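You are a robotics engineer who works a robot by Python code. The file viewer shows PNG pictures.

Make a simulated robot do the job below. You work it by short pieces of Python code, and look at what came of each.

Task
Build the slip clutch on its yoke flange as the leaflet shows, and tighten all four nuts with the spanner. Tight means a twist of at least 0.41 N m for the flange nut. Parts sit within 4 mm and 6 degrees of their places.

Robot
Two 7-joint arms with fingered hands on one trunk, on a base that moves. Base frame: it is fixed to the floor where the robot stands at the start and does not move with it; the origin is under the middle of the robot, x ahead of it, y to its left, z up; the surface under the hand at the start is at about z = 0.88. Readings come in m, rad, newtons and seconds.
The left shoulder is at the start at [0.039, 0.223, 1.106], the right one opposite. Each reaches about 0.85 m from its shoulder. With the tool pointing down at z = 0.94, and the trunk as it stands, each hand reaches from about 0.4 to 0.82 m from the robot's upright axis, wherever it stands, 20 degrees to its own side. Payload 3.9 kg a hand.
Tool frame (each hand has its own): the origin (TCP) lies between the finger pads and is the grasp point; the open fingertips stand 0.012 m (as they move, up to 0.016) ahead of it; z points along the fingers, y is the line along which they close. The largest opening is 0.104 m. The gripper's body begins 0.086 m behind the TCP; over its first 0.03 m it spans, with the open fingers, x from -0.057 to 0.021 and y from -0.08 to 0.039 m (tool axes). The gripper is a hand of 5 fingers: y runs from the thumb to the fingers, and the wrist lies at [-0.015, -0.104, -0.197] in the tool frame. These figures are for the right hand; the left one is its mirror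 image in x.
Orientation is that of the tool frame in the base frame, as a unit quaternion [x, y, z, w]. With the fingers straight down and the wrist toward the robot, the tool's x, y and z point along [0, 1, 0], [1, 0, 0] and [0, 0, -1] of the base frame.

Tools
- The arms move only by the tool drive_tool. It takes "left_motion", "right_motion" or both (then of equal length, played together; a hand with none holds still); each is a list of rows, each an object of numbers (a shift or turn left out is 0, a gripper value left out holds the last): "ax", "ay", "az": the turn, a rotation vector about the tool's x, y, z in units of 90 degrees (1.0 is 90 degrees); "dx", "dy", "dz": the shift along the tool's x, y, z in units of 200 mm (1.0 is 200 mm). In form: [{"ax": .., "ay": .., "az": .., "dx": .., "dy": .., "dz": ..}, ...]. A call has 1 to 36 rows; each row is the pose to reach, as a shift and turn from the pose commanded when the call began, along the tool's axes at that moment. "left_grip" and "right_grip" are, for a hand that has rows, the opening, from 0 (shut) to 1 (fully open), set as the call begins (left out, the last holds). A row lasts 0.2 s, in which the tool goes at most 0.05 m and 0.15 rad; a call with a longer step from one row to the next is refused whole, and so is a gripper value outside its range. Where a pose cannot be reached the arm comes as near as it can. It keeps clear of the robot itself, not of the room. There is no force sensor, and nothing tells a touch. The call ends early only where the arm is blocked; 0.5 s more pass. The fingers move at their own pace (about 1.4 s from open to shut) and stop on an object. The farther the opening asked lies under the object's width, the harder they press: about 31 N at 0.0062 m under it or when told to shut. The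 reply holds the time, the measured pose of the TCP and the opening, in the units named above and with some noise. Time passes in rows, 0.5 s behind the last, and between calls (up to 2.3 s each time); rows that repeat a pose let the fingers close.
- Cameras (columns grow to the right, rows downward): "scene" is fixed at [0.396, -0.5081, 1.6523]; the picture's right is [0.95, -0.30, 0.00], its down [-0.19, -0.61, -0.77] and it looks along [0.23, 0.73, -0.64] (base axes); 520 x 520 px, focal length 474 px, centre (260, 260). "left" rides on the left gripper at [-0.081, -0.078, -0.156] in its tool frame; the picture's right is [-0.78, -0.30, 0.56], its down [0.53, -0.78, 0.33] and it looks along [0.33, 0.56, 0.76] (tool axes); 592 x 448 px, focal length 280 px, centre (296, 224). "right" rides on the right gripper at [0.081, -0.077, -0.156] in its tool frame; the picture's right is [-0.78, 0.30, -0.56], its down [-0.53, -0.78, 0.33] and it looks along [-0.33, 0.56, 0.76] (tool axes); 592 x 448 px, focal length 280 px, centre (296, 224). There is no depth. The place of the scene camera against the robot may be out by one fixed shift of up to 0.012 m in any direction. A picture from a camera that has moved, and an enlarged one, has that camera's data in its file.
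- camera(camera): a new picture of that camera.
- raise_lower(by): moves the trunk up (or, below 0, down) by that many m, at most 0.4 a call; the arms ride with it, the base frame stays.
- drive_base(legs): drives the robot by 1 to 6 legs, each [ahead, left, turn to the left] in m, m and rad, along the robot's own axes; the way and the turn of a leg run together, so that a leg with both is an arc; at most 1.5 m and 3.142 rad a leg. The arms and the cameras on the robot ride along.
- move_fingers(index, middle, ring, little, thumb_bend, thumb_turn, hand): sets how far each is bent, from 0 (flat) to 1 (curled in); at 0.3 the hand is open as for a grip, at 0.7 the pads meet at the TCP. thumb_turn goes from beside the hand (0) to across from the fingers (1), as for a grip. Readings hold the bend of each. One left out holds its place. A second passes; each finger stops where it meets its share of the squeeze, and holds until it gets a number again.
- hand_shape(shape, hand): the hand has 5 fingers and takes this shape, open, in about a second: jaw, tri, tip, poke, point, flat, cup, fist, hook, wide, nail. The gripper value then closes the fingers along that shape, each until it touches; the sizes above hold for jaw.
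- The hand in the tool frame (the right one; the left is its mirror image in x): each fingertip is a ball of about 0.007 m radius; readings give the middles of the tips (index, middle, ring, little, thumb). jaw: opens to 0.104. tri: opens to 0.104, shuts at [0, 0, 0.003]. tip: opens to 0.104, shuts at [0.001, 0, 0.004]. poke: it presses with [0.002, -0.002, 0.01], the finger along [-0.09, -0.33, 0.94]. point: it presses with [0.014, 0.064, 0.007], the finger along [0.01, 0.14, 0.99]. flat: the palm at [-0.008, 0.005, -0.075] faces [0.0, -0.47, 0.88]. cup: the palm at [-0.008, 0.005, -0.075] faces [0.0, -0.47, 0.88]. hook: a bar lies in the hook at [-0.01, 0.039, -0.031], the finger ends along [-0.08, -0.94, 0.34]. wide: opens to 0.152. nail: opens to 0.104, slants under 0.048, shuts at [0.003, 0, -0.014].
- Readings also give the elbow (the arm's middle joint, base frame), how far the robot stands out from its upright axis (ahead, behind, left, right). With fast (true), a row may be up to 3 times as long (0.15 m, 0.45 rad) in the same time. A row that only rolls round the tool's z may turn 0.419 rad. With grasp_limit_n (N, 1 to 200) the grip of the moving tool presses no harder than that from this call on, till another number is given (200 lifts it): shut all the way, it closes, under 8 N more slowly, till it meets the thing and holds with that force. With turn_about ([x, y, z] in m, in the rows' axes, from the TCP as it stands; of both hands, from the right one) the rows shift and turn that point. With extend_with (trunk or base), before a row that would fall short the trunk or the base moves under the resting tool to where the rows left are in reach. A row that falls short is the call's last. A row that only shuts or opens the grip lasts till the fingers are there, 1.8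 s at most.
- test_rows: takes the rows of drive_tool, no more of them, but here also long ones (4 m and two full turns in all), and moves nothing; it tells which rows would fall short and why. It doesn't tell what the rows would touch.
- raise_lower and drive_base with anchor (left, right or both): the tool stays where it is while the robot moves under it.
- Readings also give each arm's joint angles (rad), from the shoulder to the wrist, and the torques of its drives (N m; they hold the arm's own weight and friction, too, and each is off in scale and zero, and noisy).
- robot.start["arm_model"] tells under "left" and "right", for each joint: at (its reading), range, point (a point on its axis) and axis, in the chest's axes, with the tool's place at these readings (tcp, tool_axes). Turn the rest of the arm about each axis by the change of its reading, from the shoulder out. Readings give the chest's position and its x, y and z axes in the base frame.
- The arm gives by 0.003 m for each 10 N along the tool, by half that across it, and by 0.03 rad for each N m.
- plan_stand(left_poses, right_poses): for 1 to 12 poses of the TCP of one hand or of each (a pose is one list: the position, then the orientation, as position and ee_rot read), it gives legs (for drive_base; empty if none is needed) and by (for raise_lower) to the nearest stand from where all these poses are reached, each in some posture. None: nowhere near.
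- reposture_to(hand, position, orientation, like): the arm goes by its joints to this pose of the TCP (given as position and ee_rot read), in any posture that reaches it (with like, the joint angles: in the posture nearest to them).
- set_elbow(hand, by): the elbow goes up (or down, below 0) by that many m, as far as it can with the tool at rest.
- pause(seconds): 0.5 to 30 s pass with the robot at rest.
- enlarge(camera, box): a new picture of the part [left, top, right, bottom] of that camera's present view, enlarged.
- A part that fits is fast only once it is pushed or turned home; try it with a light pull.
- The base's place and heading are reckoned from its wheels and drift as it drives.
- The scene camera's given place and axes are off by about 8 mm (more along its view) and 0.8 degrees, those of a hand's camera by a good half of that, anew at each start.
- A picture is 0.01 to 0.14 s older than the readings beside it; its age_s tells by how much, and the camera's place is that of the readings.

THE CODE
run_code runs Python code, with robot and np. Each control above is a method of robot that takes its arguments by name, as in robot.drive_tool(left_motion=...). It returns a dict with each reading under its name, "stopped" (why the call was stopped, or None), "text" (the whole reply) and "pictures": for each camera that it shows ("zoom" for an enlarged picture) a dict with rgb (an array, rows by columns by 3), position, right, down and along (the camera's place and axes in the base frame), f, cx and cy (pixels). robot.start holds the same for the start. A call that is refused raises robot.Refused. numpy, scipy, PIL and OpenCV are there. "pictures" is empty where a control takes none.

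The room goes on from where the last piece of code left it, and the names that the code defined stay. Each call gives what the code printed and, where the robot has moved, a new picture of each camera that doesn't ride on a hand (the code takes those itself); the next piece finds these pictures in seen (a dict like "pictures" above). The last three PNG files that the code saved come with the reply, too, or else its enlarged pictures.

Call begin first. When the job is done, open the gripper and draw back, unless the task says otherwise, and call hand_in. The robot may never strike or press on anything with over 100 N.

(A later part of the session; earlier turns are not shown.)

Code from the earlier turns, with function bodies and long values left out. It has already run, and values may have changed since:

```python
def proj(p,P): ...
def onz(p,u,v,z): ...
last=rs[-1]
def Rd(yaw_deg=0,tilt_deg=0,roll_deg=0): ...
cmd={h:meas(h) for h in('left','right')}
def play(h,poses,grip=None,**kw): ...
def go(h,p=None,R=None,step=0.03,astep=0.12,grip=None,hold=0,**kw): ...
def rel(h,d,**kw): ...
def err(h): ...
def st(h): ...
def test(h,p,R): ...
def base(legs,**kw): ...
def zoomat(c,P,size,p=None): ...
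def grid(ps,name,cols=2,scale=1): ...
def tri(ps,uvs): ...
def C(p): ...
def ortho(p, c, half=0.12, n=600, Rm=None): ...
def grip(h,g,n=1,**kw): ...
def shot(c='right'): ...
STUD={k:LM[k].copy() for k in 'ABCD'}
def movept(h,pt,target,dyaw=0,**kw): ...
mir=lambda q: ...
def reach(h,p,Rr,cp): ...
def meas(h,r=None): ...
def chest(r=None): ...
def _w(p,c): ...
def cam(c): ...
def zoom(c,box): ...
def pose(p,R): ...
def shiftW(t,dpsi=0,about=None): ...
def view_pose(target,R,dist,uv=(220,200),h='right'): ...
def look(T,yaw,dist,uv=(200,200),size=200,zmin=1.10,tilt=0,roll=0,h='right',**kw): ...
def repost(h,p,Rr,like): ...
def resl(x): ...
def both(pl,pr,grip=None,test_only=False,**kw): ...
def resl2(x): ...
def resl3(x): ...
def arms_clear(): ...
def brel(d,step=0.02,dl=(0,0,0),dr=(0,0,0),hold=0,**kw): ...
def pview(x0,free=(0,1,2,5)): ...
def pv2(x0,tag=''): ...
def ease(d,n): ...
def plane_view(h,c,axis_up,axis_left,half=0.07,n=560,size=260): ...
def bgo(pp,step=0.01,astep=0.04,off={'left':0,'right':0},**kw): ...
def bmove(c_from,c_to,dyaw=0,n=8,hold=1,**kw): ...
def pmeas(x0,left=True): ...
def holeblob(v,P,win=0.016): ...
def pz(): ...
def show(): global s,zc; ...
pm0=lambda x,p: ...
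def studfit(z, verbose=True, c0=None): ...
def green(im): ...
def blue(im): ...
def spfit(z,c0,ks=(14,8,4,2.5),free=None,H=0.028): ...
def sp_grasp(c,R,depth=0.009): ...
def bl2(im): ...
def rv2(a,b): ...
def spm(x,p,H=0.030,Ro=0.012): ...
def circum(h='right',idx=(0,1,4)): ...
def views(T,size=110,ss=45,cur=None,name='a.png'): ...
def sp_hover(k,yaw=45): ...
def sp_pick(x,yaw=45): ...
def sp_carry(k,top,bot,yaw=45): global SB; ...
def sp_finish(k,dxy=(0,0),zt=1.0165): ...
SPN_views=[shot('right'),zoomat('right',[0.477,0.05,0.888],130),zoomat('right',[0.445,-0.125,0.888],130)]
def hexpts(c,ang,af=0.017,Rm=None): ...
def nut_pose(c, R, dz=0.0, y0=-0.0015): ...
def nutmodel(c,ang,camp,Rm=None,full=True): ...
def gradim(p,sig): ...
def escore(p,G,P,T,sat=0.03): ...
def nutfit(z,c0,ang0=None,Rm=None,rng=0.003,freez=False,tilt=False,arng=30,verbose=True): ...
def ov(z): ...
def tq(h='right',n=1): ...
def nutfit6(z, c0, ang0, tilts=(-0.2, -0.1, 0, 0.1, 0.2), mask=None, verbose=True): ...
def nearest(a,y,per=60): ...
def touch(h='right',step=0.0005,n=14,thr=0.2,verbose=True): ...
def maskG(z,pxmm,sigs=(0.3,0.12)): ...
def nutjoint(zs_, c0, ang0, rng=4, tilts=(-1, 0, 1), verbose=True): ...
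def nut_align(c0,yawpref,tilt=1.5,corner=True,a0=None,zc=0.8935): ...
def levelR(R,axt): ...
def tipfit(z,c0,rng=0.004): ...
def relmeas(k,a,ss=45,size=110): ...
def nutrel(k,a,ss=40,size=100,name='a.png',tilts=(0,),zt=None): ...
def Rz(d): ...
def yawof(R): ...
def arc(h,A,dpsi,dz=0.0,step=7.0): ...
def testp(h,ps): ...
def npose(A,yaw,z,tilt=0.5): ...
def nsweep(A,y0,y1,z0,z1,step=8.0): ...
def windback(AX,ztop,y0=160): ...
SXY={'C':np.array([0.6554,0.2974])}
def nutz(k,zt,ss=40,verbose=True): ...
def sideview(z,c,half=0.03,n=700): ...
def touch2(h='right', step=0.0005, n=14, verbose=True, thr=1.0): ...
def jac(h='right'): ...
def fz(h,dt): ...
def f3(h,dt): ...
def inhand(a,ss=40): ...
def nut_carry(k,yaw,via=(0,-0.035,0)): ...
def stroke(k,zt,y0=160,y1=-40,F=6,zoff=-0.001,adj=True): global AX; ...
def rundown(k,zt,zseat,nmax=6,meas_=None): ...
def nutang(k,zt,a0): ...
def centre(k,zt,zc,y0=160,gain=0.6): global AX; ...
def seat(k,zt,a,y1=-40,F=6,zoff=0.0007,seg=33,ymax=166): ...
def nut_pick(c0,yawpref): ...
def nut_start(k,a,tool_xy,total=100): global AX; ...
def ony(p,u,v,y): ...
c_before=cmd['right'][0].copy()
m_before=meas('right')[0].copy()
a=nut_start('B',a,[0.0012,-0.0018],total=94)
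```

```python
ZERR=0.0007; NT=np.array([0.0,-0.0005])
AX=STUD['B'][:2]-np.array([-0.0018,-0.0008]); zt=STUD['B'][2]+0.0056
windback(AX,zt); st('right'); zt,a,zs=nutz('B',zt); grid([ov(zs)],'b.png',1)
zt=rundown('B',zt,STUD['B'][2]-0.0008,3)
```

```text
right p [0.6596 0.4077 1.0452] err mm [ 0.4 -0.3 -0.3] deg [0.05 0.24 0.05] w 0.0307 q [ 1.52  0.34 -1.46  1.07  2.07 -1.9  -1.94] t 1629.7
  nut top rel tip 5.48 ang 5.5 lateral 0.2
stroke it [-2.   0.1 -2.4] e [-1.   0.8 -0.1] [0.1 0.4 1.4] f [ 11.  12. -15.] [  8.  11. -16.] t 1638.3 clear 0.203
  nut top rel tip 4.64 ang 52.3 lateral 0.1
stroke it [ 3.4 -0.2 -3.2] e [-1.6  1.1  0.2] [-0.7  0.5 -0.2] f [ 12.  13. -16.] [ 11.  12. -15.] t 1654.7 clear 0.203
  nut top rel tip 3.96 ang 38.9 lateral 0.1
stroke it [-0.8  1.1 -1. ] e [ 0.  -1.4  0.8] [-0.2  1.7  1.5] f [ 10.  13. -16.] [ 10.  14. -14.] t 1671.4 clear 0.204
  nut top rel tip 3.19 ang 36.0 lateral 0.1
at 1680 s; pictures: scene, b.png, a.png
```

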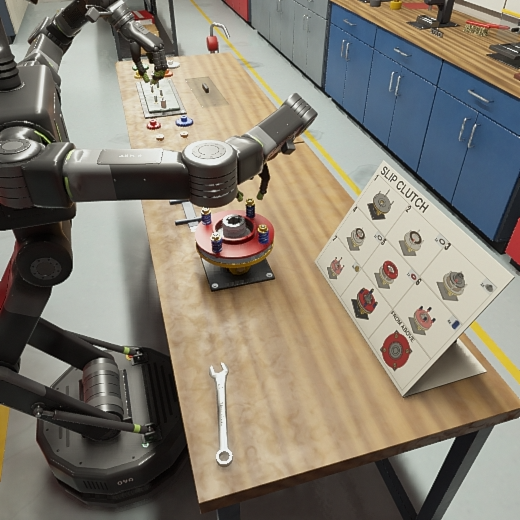

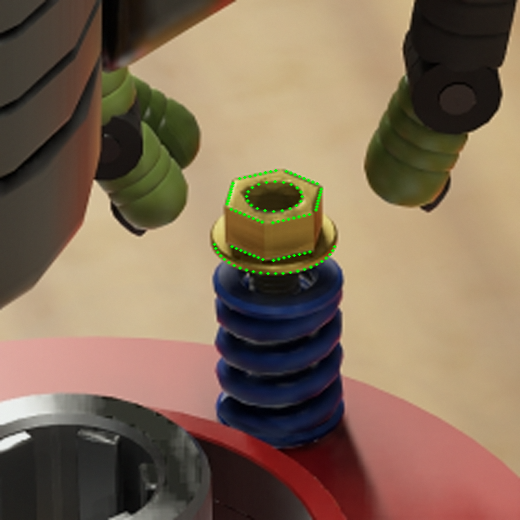

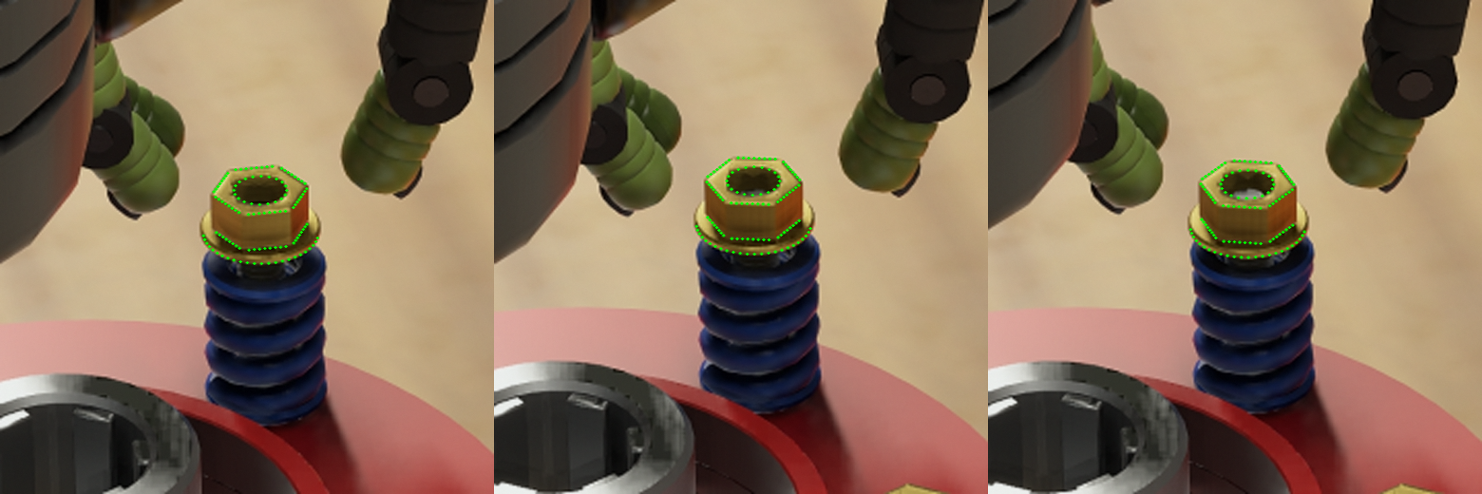

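```python
ZERR=0.0003
zt=rundown('B',zt,STUD['B'][2]-0.0008,4)
zt,a,zs=nutz('B',zt)
zt,a,stop=seat('B',zt,a,zoff=-0.001,F=6,seg=33,ymax=160); zt,a,zs=nutz('B',zt); print(stop)
```

```text
stroke it [-1. -1. -2.] e [ 0.5 -0.6 -0.7] [-1.6  0.5  0.5] f [ 12.  12. -15.] [ 11.  12. -14.] t 1688.2 clear 0.207
  nut top rel tip 2.45 ang 37.1 lateral 0.1
stroke it [-0.2  0.7 -0.5] e [-1.5 -0.4  0.9] [ 2.9 -0.1  1. ] f [ 10.  12. -17.] [  8.  12. -15.] t 1704.8 clear 0.207
  nut top rel tip 1.7 ang 34.6 lateral 0.1
stroke it [ 3.1 -1.9 -0.6] e [-0.5 -0.1 -0.3] [-0.7  3.   1.3] f [ 10.  14. -16.] [  9.  14. -14.] t 1721.8 clear 0.207
  nut top rel tip 0.87 ang 35.8 lateral 0.0
stroke it [-2.  -1.7 -1.6] e [-1.9  0.4 -1.3] [-0.4  1.1  0.7] f [ 12.  15. -15.] [ 11.  12. -14.] t 1738.5 clear 0.205
  nut top rel tip 0.13 ang 44.2 lateral 0.2
  nut top rel tip 0.13 ang 44.9 lateral 0.2
it [ 1.5 -1.3 -2.9] [-0.7  1.2 -1.6]
122 nut turned 24.3 sc 0.4 [-1.9  1.1 -0.3] [-0.2  0.2  0.5] [  8.  14. -14.]
89 nut turned 32.0 sc 0.37 [-2.3  1.5 -0. ] [0.  0.5 0.3] [  8.  13. -13.]
56 nut turned 31.5 sc 0.4 [-3.6  2.8  0.7] [0.2 0.3 0.2] [  8.  13. -13.]
23 nut turned 28.6 sc 0.15 [-1.4  1.1  1. ] [ 0.2 -0.2 -0.1] [  7.   9. -10.]
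-10 nut turned 30.1 sc 0.15 [-1.2  1.4  1.2] [ 0.1 -0.2  0.4] [  6.   9. -11.]
  nut top rel tip -0.37 ang 18.6 lateral 0.0
False
at 1765 s; pictures: scene, a.png, b.png
```

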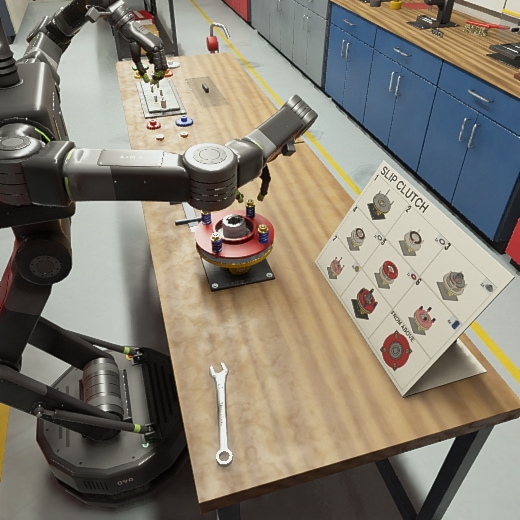

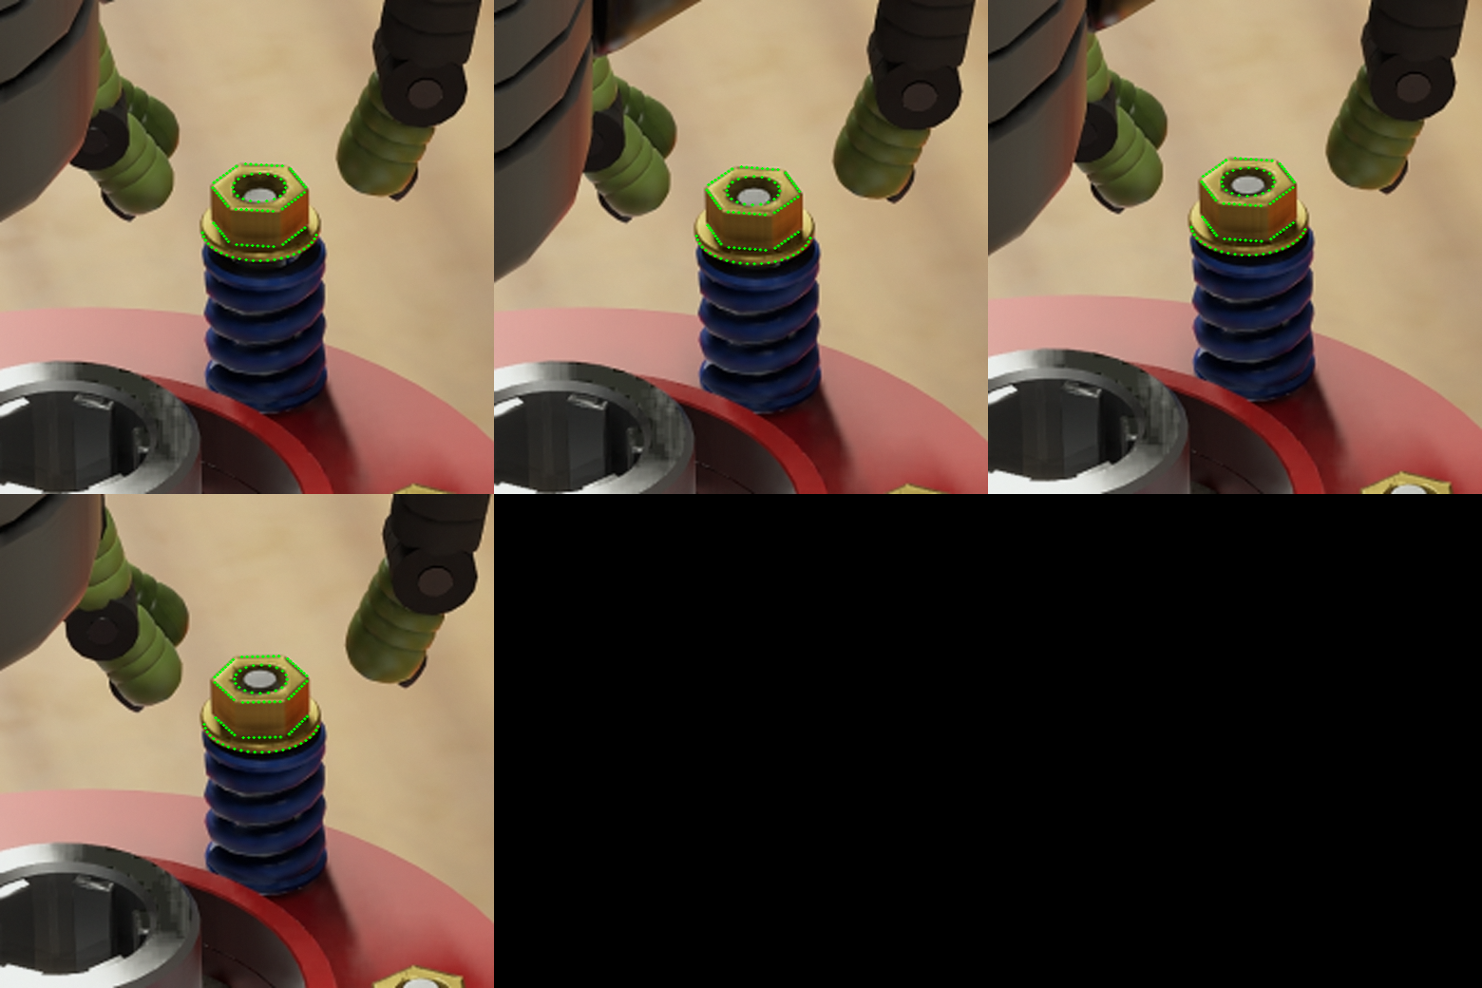

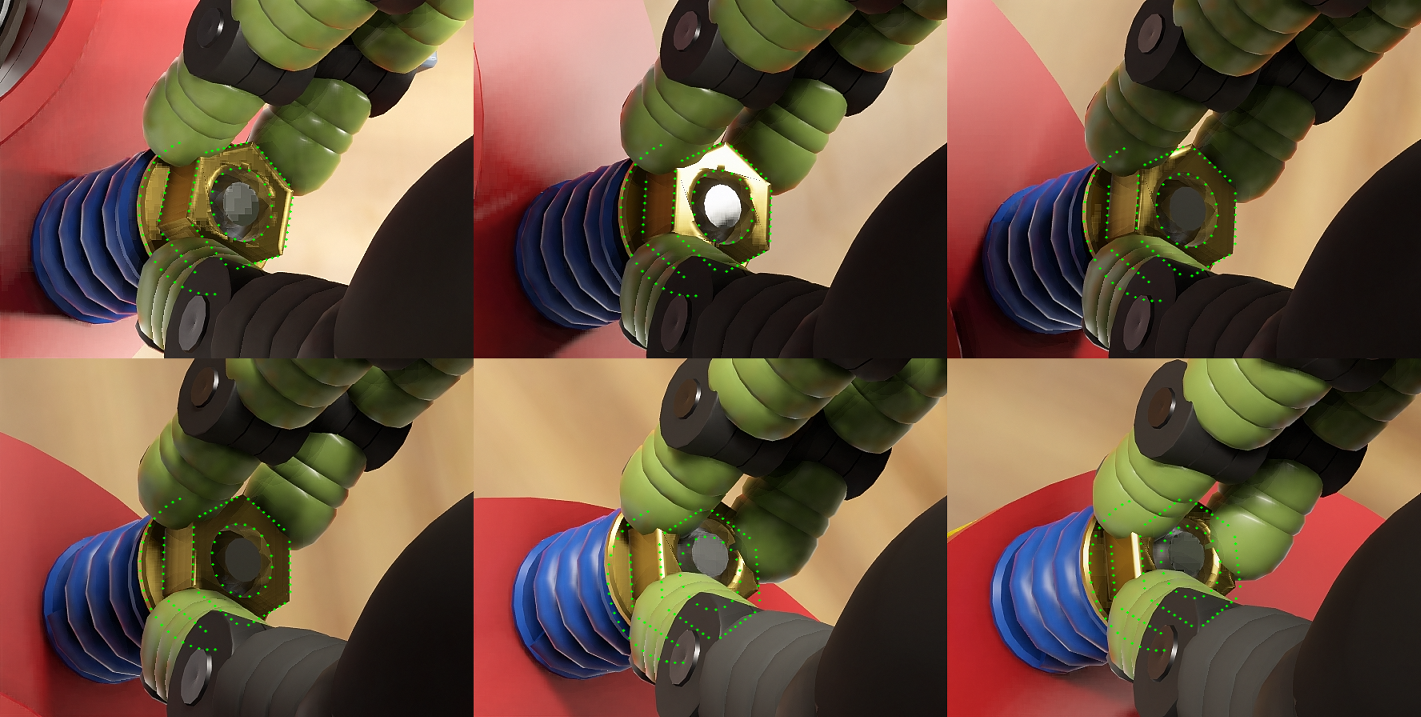

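```python
zt,a,stop=seat('B',zt,a,zoff=-0.001,F=6,seg=28,ymax=162); zt,a,zs=nutz('B',zt); print(stop); grid([ov(zs)],'a.png',1)
```

```text
it [-0.1  0.7  0.6] [-0.4  0.3  1.9]
101 nut turned 8.0 sc 0.16 [-1.5 -0.3  0.1] [0.3 0.1 0.2] [  6.   9. -10.]
  nut top rel tip -0.41 ang 10.7 lateral 0.2
True
at 1775 s; pictures: scene, b.png, a.png
```

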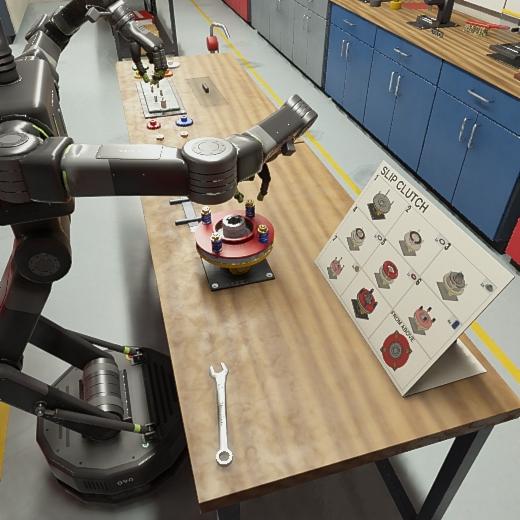

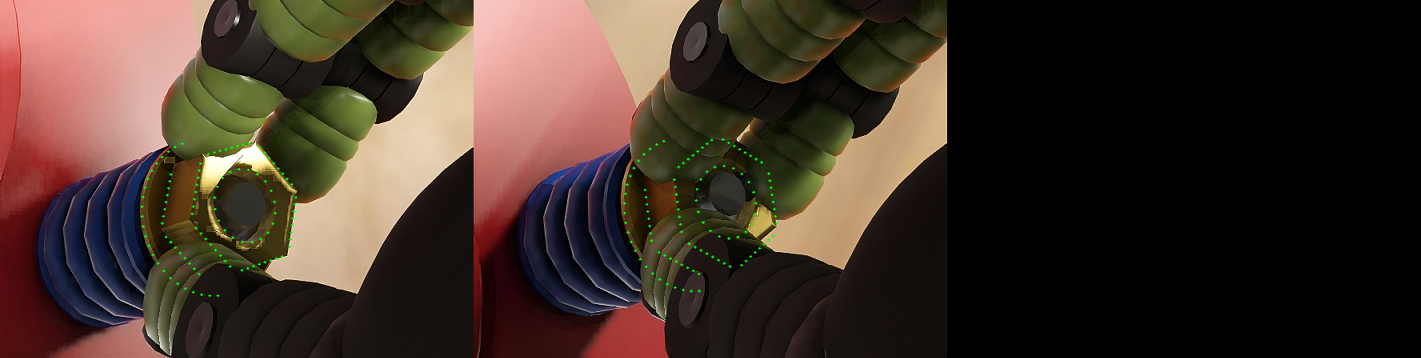

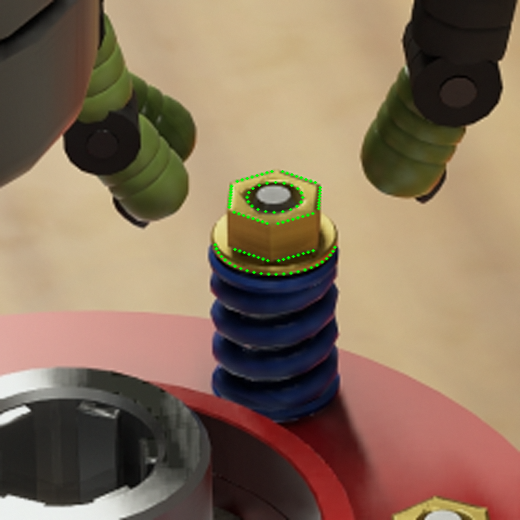

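```python
def seat(k,zt,a,y1=-40,F=6,zoff=0.0007,seg=33,ymax=166,lag=20):
    y0=ymax-((ymax-(a-lag))%60)
    y=yawof(cmd['right'][1]); y=y if y>-150 else y+360
    zl=cmd['right'][0][2]; play('right',nsweep(AX,y,y0,zl,zl))
    zc=zt+zoff-ZERR; go('right',*npose(AX,y0,zc),step=0.005,hold=1); a=centre(k,zt,zc,y0)
    grip('right',0.0,1,grasp_limit_n=F); a,z0,sc=nutang(k,zt,a-10); y=y0; ims=[ov(z0)]; tot=0; stop=False; n=0
    while y-seg>=y1-1:
        z1_=zc-0.0015*seg/360; play('right',nsweep(AX,y,y-seg,zc,z1_)); zc=z1_; y-=seg; n+=1
        an,z0,sc=nutang(k,zt,a-seg); da=a-an; a=an; tot+=da; zt-=0.0015*da/360; ims.append(ov(z0)); e=err('right')
        print(round(y),'nut turned',round(da,1),'sc',round(sc,2),e[0].round(1),e[1].round(1),(np.array(last['right_fingertips'])[[0,1,4],1]*1000).round(0))
        if da<seg*0.35 and n>1: stop=True; break
        if np.linalg.norm(e[0][:2])>6.5: break
    grid(ims,'b.png',3,0.8); windback(AX,zt); return zt,a,stop
zt,a,stop=seat('B',zt,a,zoff=-0.002,F=6,seg=25,ymax=162); zt,a,zs=nutz('B',zt); print(stop); grid([ov(zs)],'a.png',1)
```

```text
it [ 0.8  1.2 -3.3] [-0.4  0.4 -1. ]
86 nut turned 12.9 sc 0.32 [-1.1  1.   1. ] [-0.2  0.2  0. ] [  9.   9. -12.]
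61 nut turned 21.9 sc 0.31 [-1.2  0.8  1.1] [ 0.2 -0.4  0.2] [  9.   9. -11.]
36 nut turned 27.2 sc 0.21 [-0.8  0.9  1. ] [-0.  -0.2  0.3] [  9.   9. -11.]
11 nut turned 21.4 sc 0.22 [-0.8  0.8  1. ] [-0.1 -0.3 -0.3] [  9.   9. -11.]
-14 nut turned 37.3 sc 0.19 [-0.4  1.   0.8] [-0.1 -0.3  0.1] [  7.   8. -11.]
-39 nut turned 28.3 sc 0.16 [-2.1 -0.2  0.8] [-0.1 -0.   0.1] [  7.   6. -10.]
  nut top rel tip -0.97 ang 40.3 lateral 0.1
False
at 1798 s; pictures: scene, b.png, a.png
```

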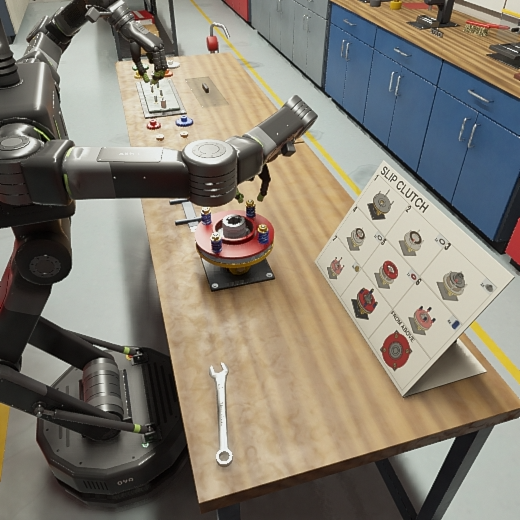

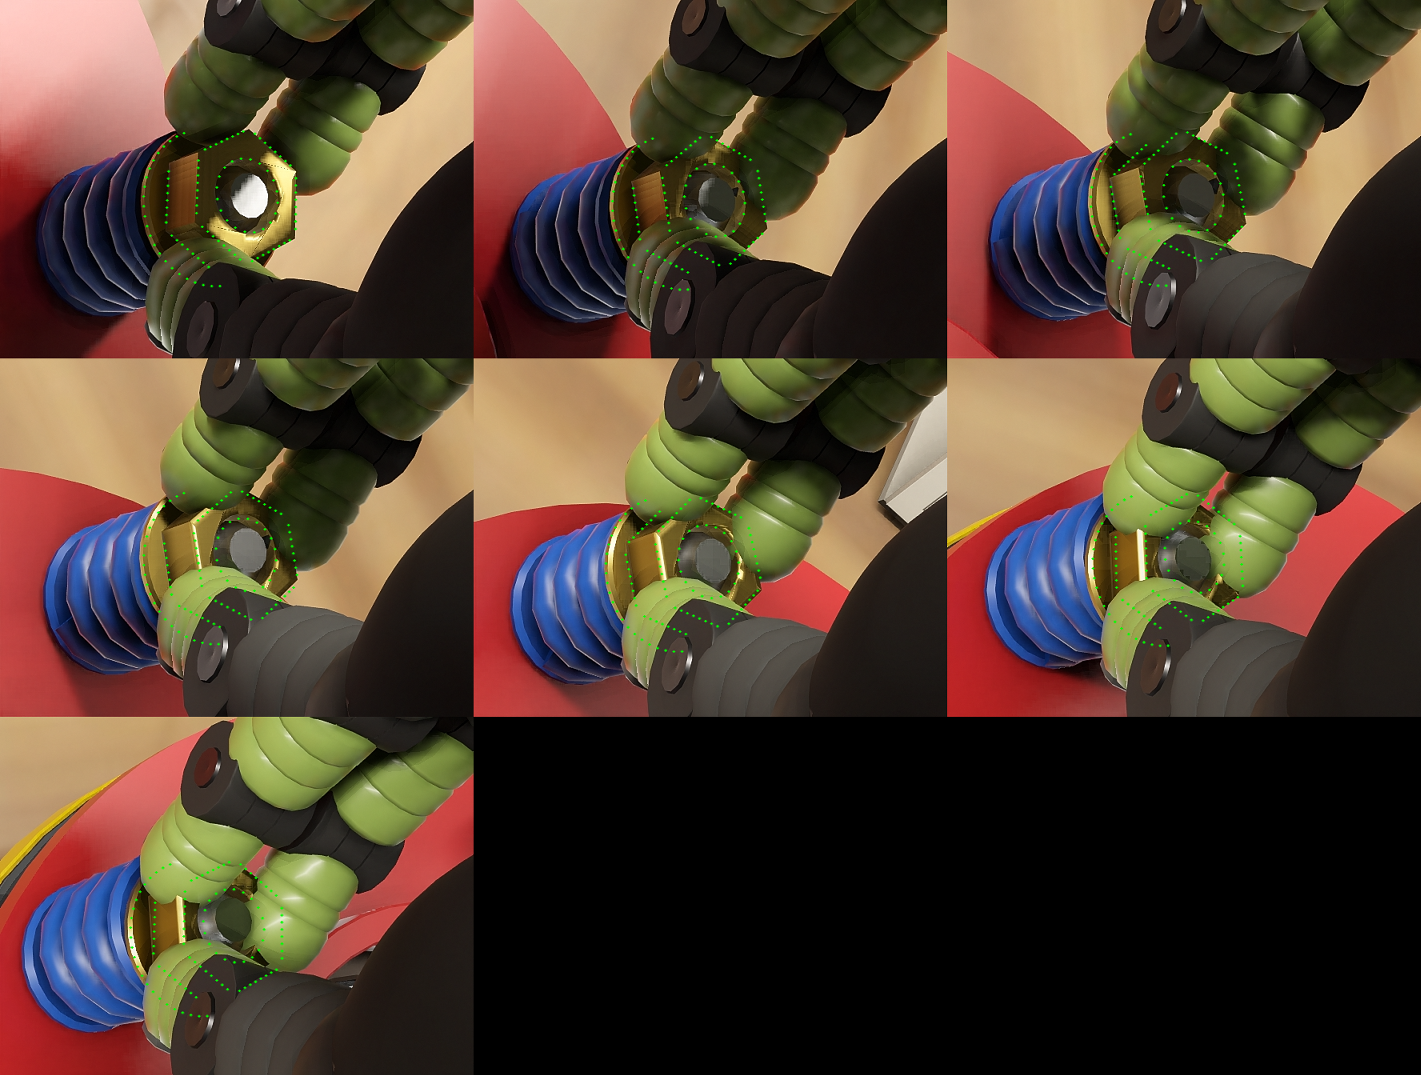

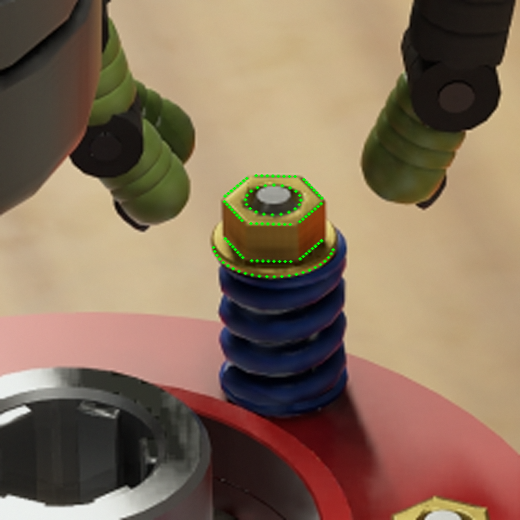

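```python
zt,a,stop=seat('B',zt,a,zoff=-0.002,F=6,seg=22,ymax=162); zt,a,zs=nutz('B',zt); print(stop); grid([ov(zs)],'a.png',1)
```

```text
it [ 0.9  0.1 -4.1] [-0.8 -0.4 -1.8]
118 nut turned 2.2 sc 0.26 [-0.6  0.2  0.9] [-0.3  0.  -0. ] [  9.  13. -11.]
96 nut turned 24.8 sc 0.21 [-1.  -0.3  1.3] [ 0.  -0.1  0.1] [  6.   9. -10.]
74 nut turned 18.7 sc 0.2 [-2.8 -0.9  2.7] [0. 0. 0.] [ 6.  9. -8.]
52 nut turned 12.9 sc 0.18 [-2.5 -0.3  1.4] [0.3 0.1 0.3] [ 6.  9. -9.]
30 nut turned -12.2 sc 0.08 [-2.9  1.9  1.4] [ 0.2 -0.4  0.5] [ 5. 10. -9.]
  nut top rel tip -1.14 ang 34.5 lateral 0.1
True
at 1814 s; pictures: scene, b.png, a.png
```

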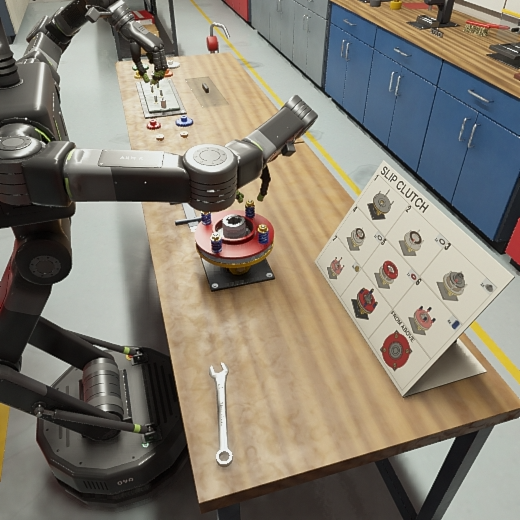

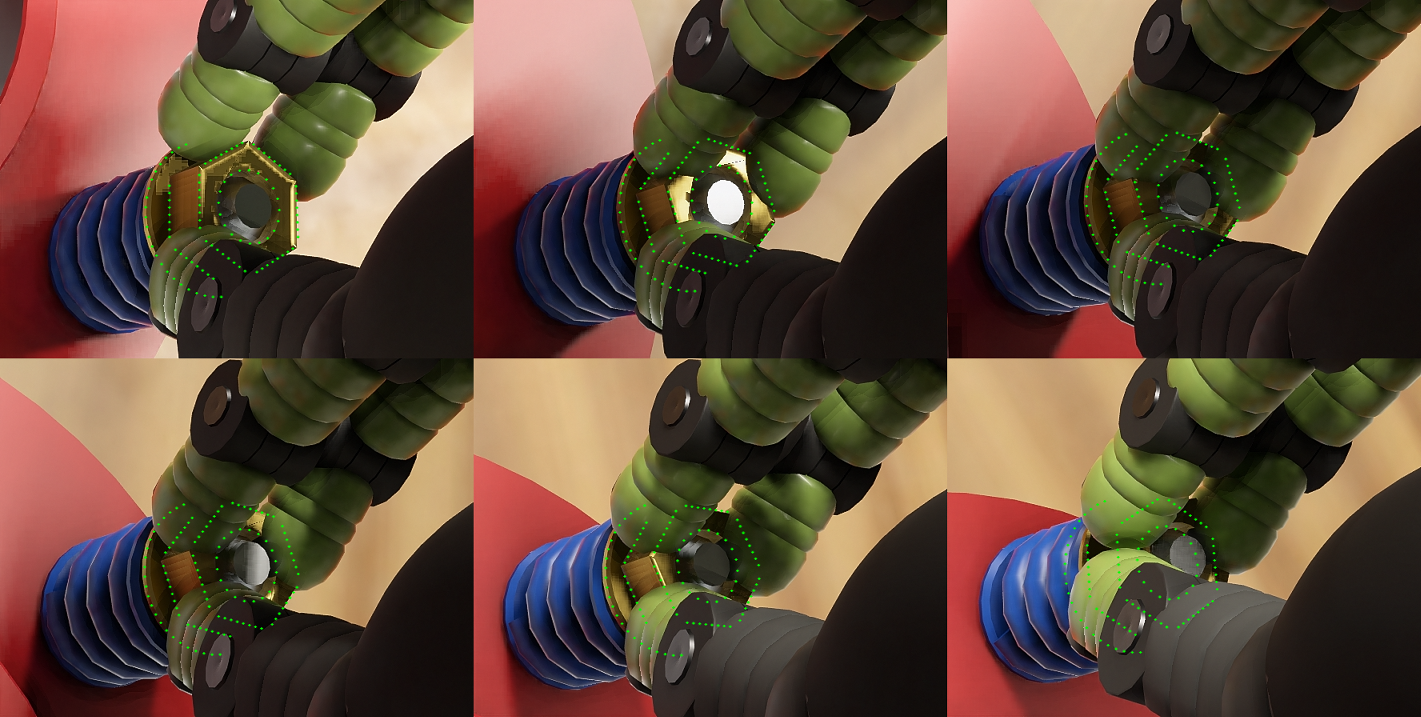

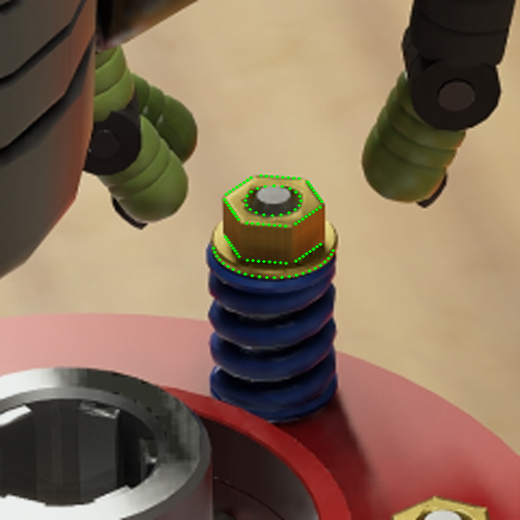

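```python
play('right',nsweep(AX,160,70,1.04,1.09))
go('right',[0.66,0.10,1.09],Rd(75),step=0.04); go('right',[0.68,0.10,0.935],Rd(80),hold=2); st('right')
ims=[]
for k in 'CDBA':
    z=zoomat('right',STUD[k]-[0,0,0.012],75); ims.append(sideview(z,STUD[k]-[0,0,0.012],0.02,500))
grid(ims,'a.png',4,0.8)
v=SPN_views[0]
grid([ortho(SPN_views[1],[0.478,0.04,0.889],0.03,600),ortho(SPN_views[2],[0.447,-0.125,0.889],0.03,600),ortho(v,[0.462,-0.04,0.889],0.12,600),SPN_views[1],SPN_views[2]],'b.png',3,0.9)
```

```text
right p [0.6802 0.0993 0.9349] err mm [ 0.2 -0.7 -0.1] deg [0.12 0.1  0.02] w 0.0317 q [ 1.27  1.05 -1.45  1.06  2.17 -1.3  -1.54] t 1822.2
elev 15.8 px/mm 12.5
elev 15.9 px/mm 12.5
elev 11.3 px/mm 12.5
elev 11.4 px/mm 12.5
at 1822 s; pictures: scene, a.png, b.png
```

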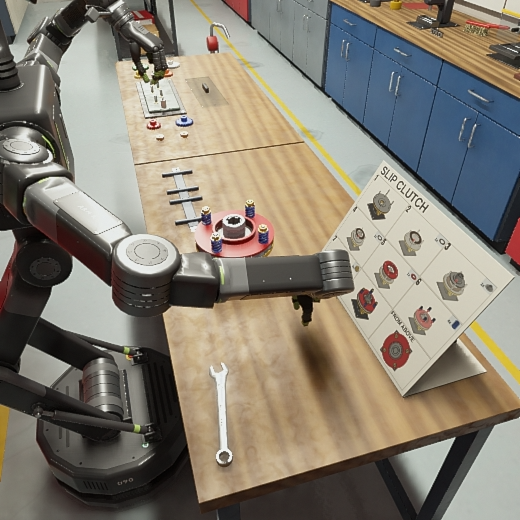

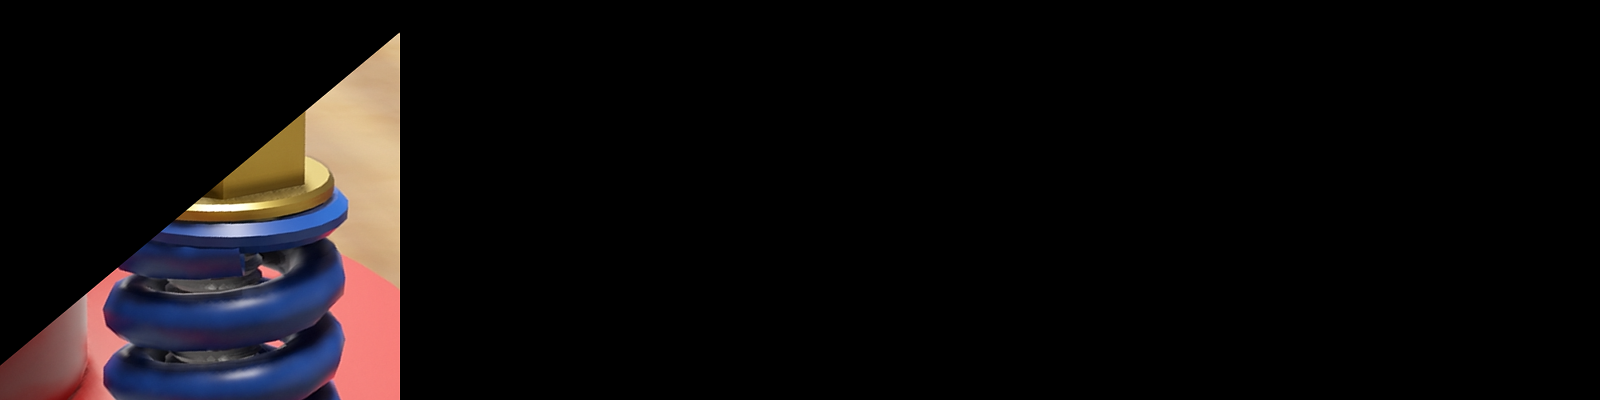

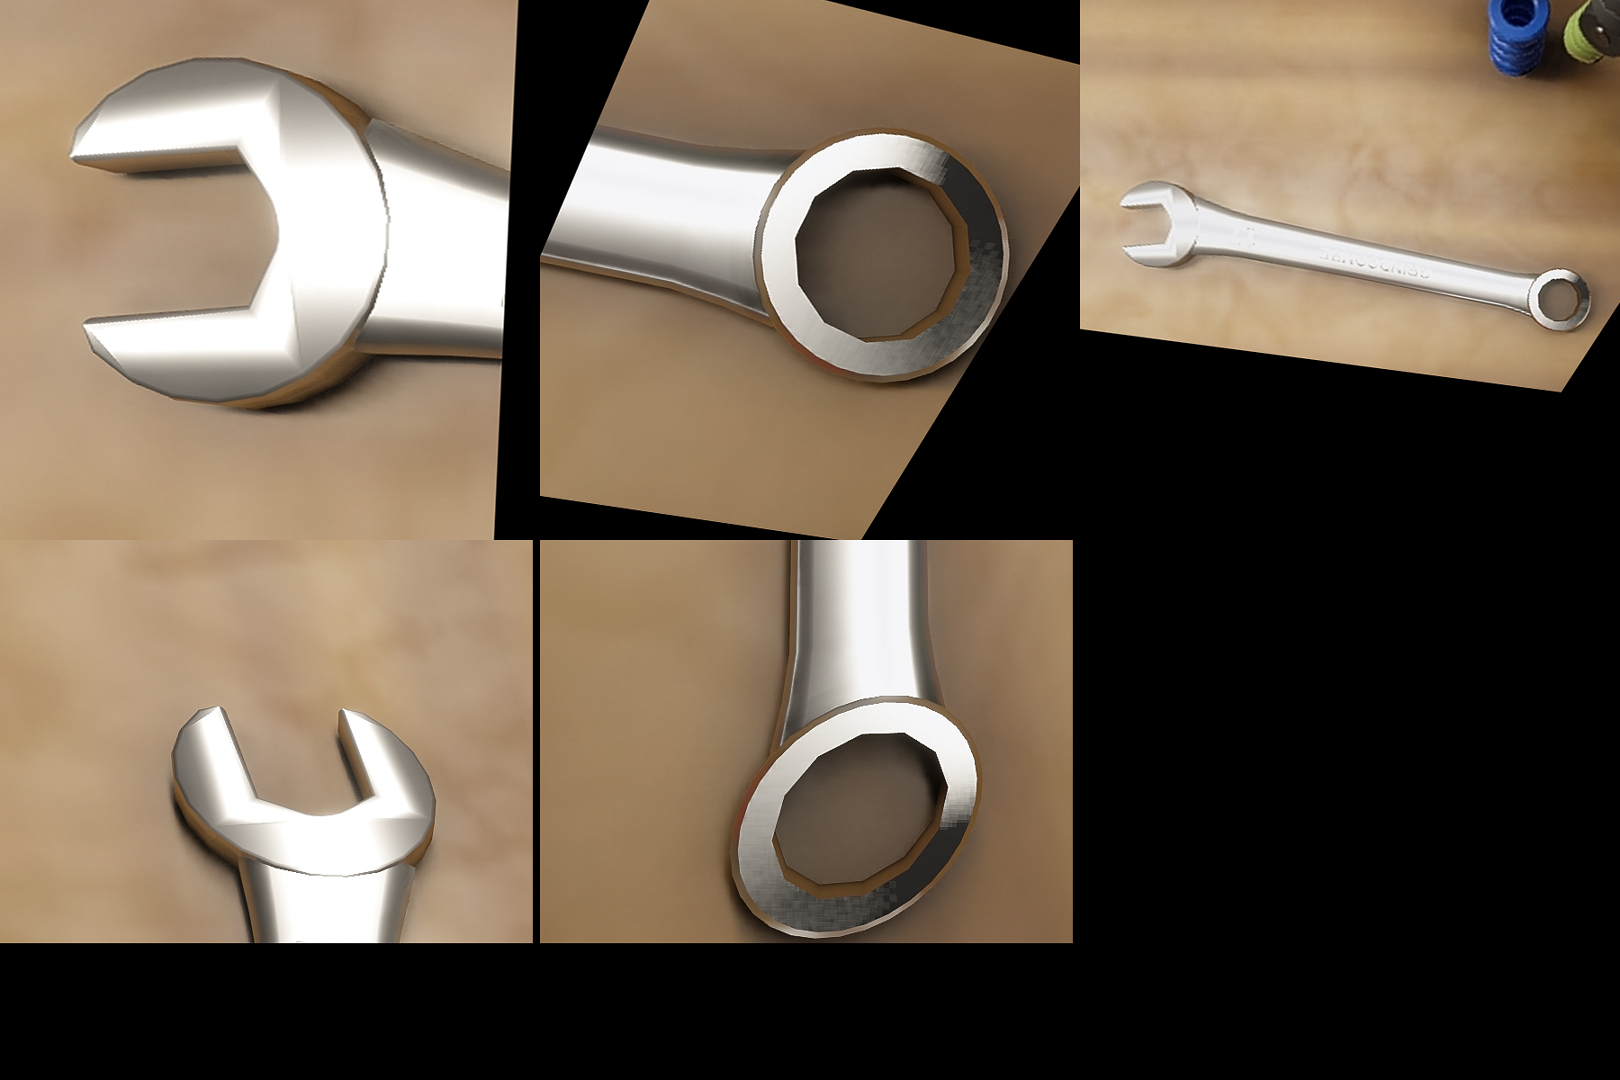

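```python
go('right',[0.66,0.10,1.09],Rd(45),step=0.04); go('right',[0.63,0.20,1.09],Rd(20),step=0.04)
base([[-0.13,-0.18,-0.007]]); st('right')
SC=np.array([0.463,-0.04,0.887])
go('right',[0.46,-0.04,0.98],Rd(-11),hold=2); st('right')
v1=shot('right'); h1=zoomat('right',[0.48,0.045,0.888],100); m1=zoomat('right',SC,100)
R=Rd(45); print(test('right',[0.44,-0.13,0.915],R)[:100])
go('right',[0.44,-0.13,0.98],R); go('right',[0.44,-0.13,0.92],R,hold=2); st('right')
v2=shot('right'); h2=zoomat('right',[0.48,0.045,0.888],100); m2=zoomat('right',SC,100)
grid([v1,h1,m1,v2,h2,m2],'a.png',3,0.9)
```

```text
base [ 0.0626  0.3282 -0.003 ]
right p [0.495  0.0128 1.093 ] err mm [0. 0. 0.] deg [0. 0. 0.] w 0.0317 q [ 1.52  1.36 -1.35  2.06  1.4  -1.11  0.4 ] t 1828.0
right p [ 0.4601 -0.0401  0.9812] err mm [ 0.1 -0.1  1.2] deg [ 0.23 -0.1  -0.2 ] w 0.0317 q [ 1.26  1.48 -1.49  2.21  0.82 -1.06  1.14] t 1829.5
every row is in reach
right fingertips at the last pose, as now bent (base frame): [[0.451, -0.105, 
right p [ 0.4414 -0.1311  0.9204] err mm [ 1.4 -1.1  0.4] deg [-0.   -0.   -0.03] w 0.0317 q [ 1.14  1.55 -1.52  1.64  2.13 -0.74 -1.04] t 1833.6
at 1834 s; pictures: scene, a.png
```

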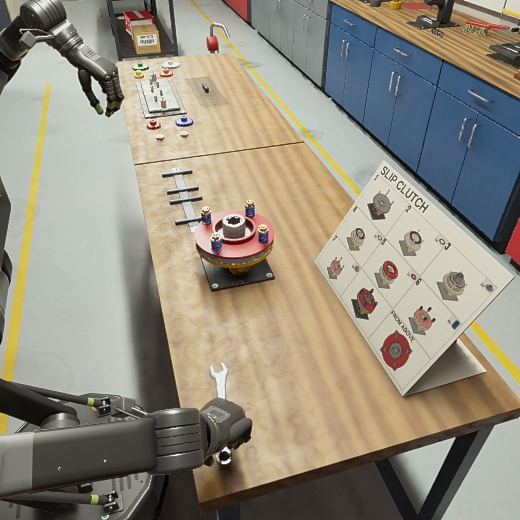

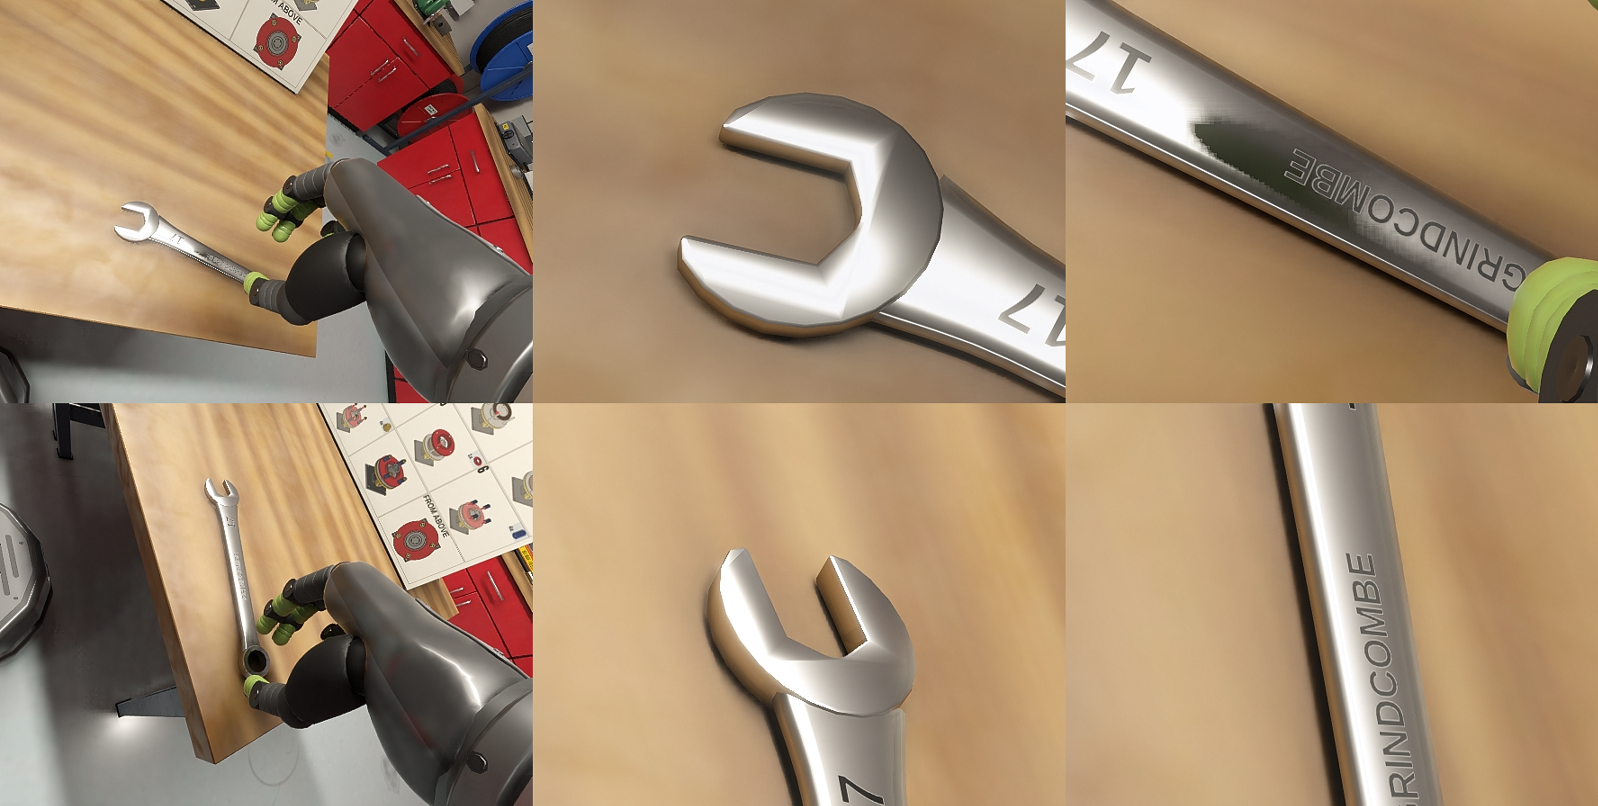

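```python
u1=lambda x,y:(np.array([x-533,y])/0.9); u2=lambda x,y:(np.array([x-533,y-403])/0.9)
pts=dict(tipR=(u1(720,131),u2(832,556)),tipL=(u1(682,237),u2(745,549)),inR=(u1(849,161),u2(866,640)),inL=(u1(820,264),u2(787,637)))
for k,(a_,b_) in pts.items(): print(k,tri([C(h1),C(h2)],[a_,b_]),onz(C(h1),*a_,0.889),onz(C(h2),*b_,0.889))
P=onz(C(h2),*u2(832,556),0.889)
for t in (0.004,0.005,0.006,0.007): print(t,proj(C(h2),P-[0,0,t])[0]*0.9+[533,403])
grid([ortho(h1,[0.478,0.04,0.889],0.03,750),ortho(h2,[0.478,0.04,0.889],0.03,750)],'a.png',2)
grid([ortho(m1,[0.463,-0.04,0.888],0.03,750),ortho(m2,[0.463,-0.04,0.888],0.03,750)],'b.png',2)
```

```text
tipR [0.4907 0.061  0.8886] [0.4896 0.0614 0.889 ] [0.4916 0.0604 0.889 ]
tipL [0.473  0.0598 0.8881] [0.4721 0.06   0.889 ] [0.473  0.0588 0.889 ]
inR [0.4922 0.0427 0.8885] [0.4916 0.0429 0.889 ] [0.4921 0.0422 0.889 ]
inL [0.4747 0.0409 0.8889] [0.4743 0.0411 0.889 ] [0.4751 0.0407 0.889 ]
0.004 [822.874  571.1456]
0.005 [820.6235 574.8805]
0.006 [818.3852 578.5953]
0.007 [816.159  582.2899]
at 1834 s; pictures: a.png, b.png
```

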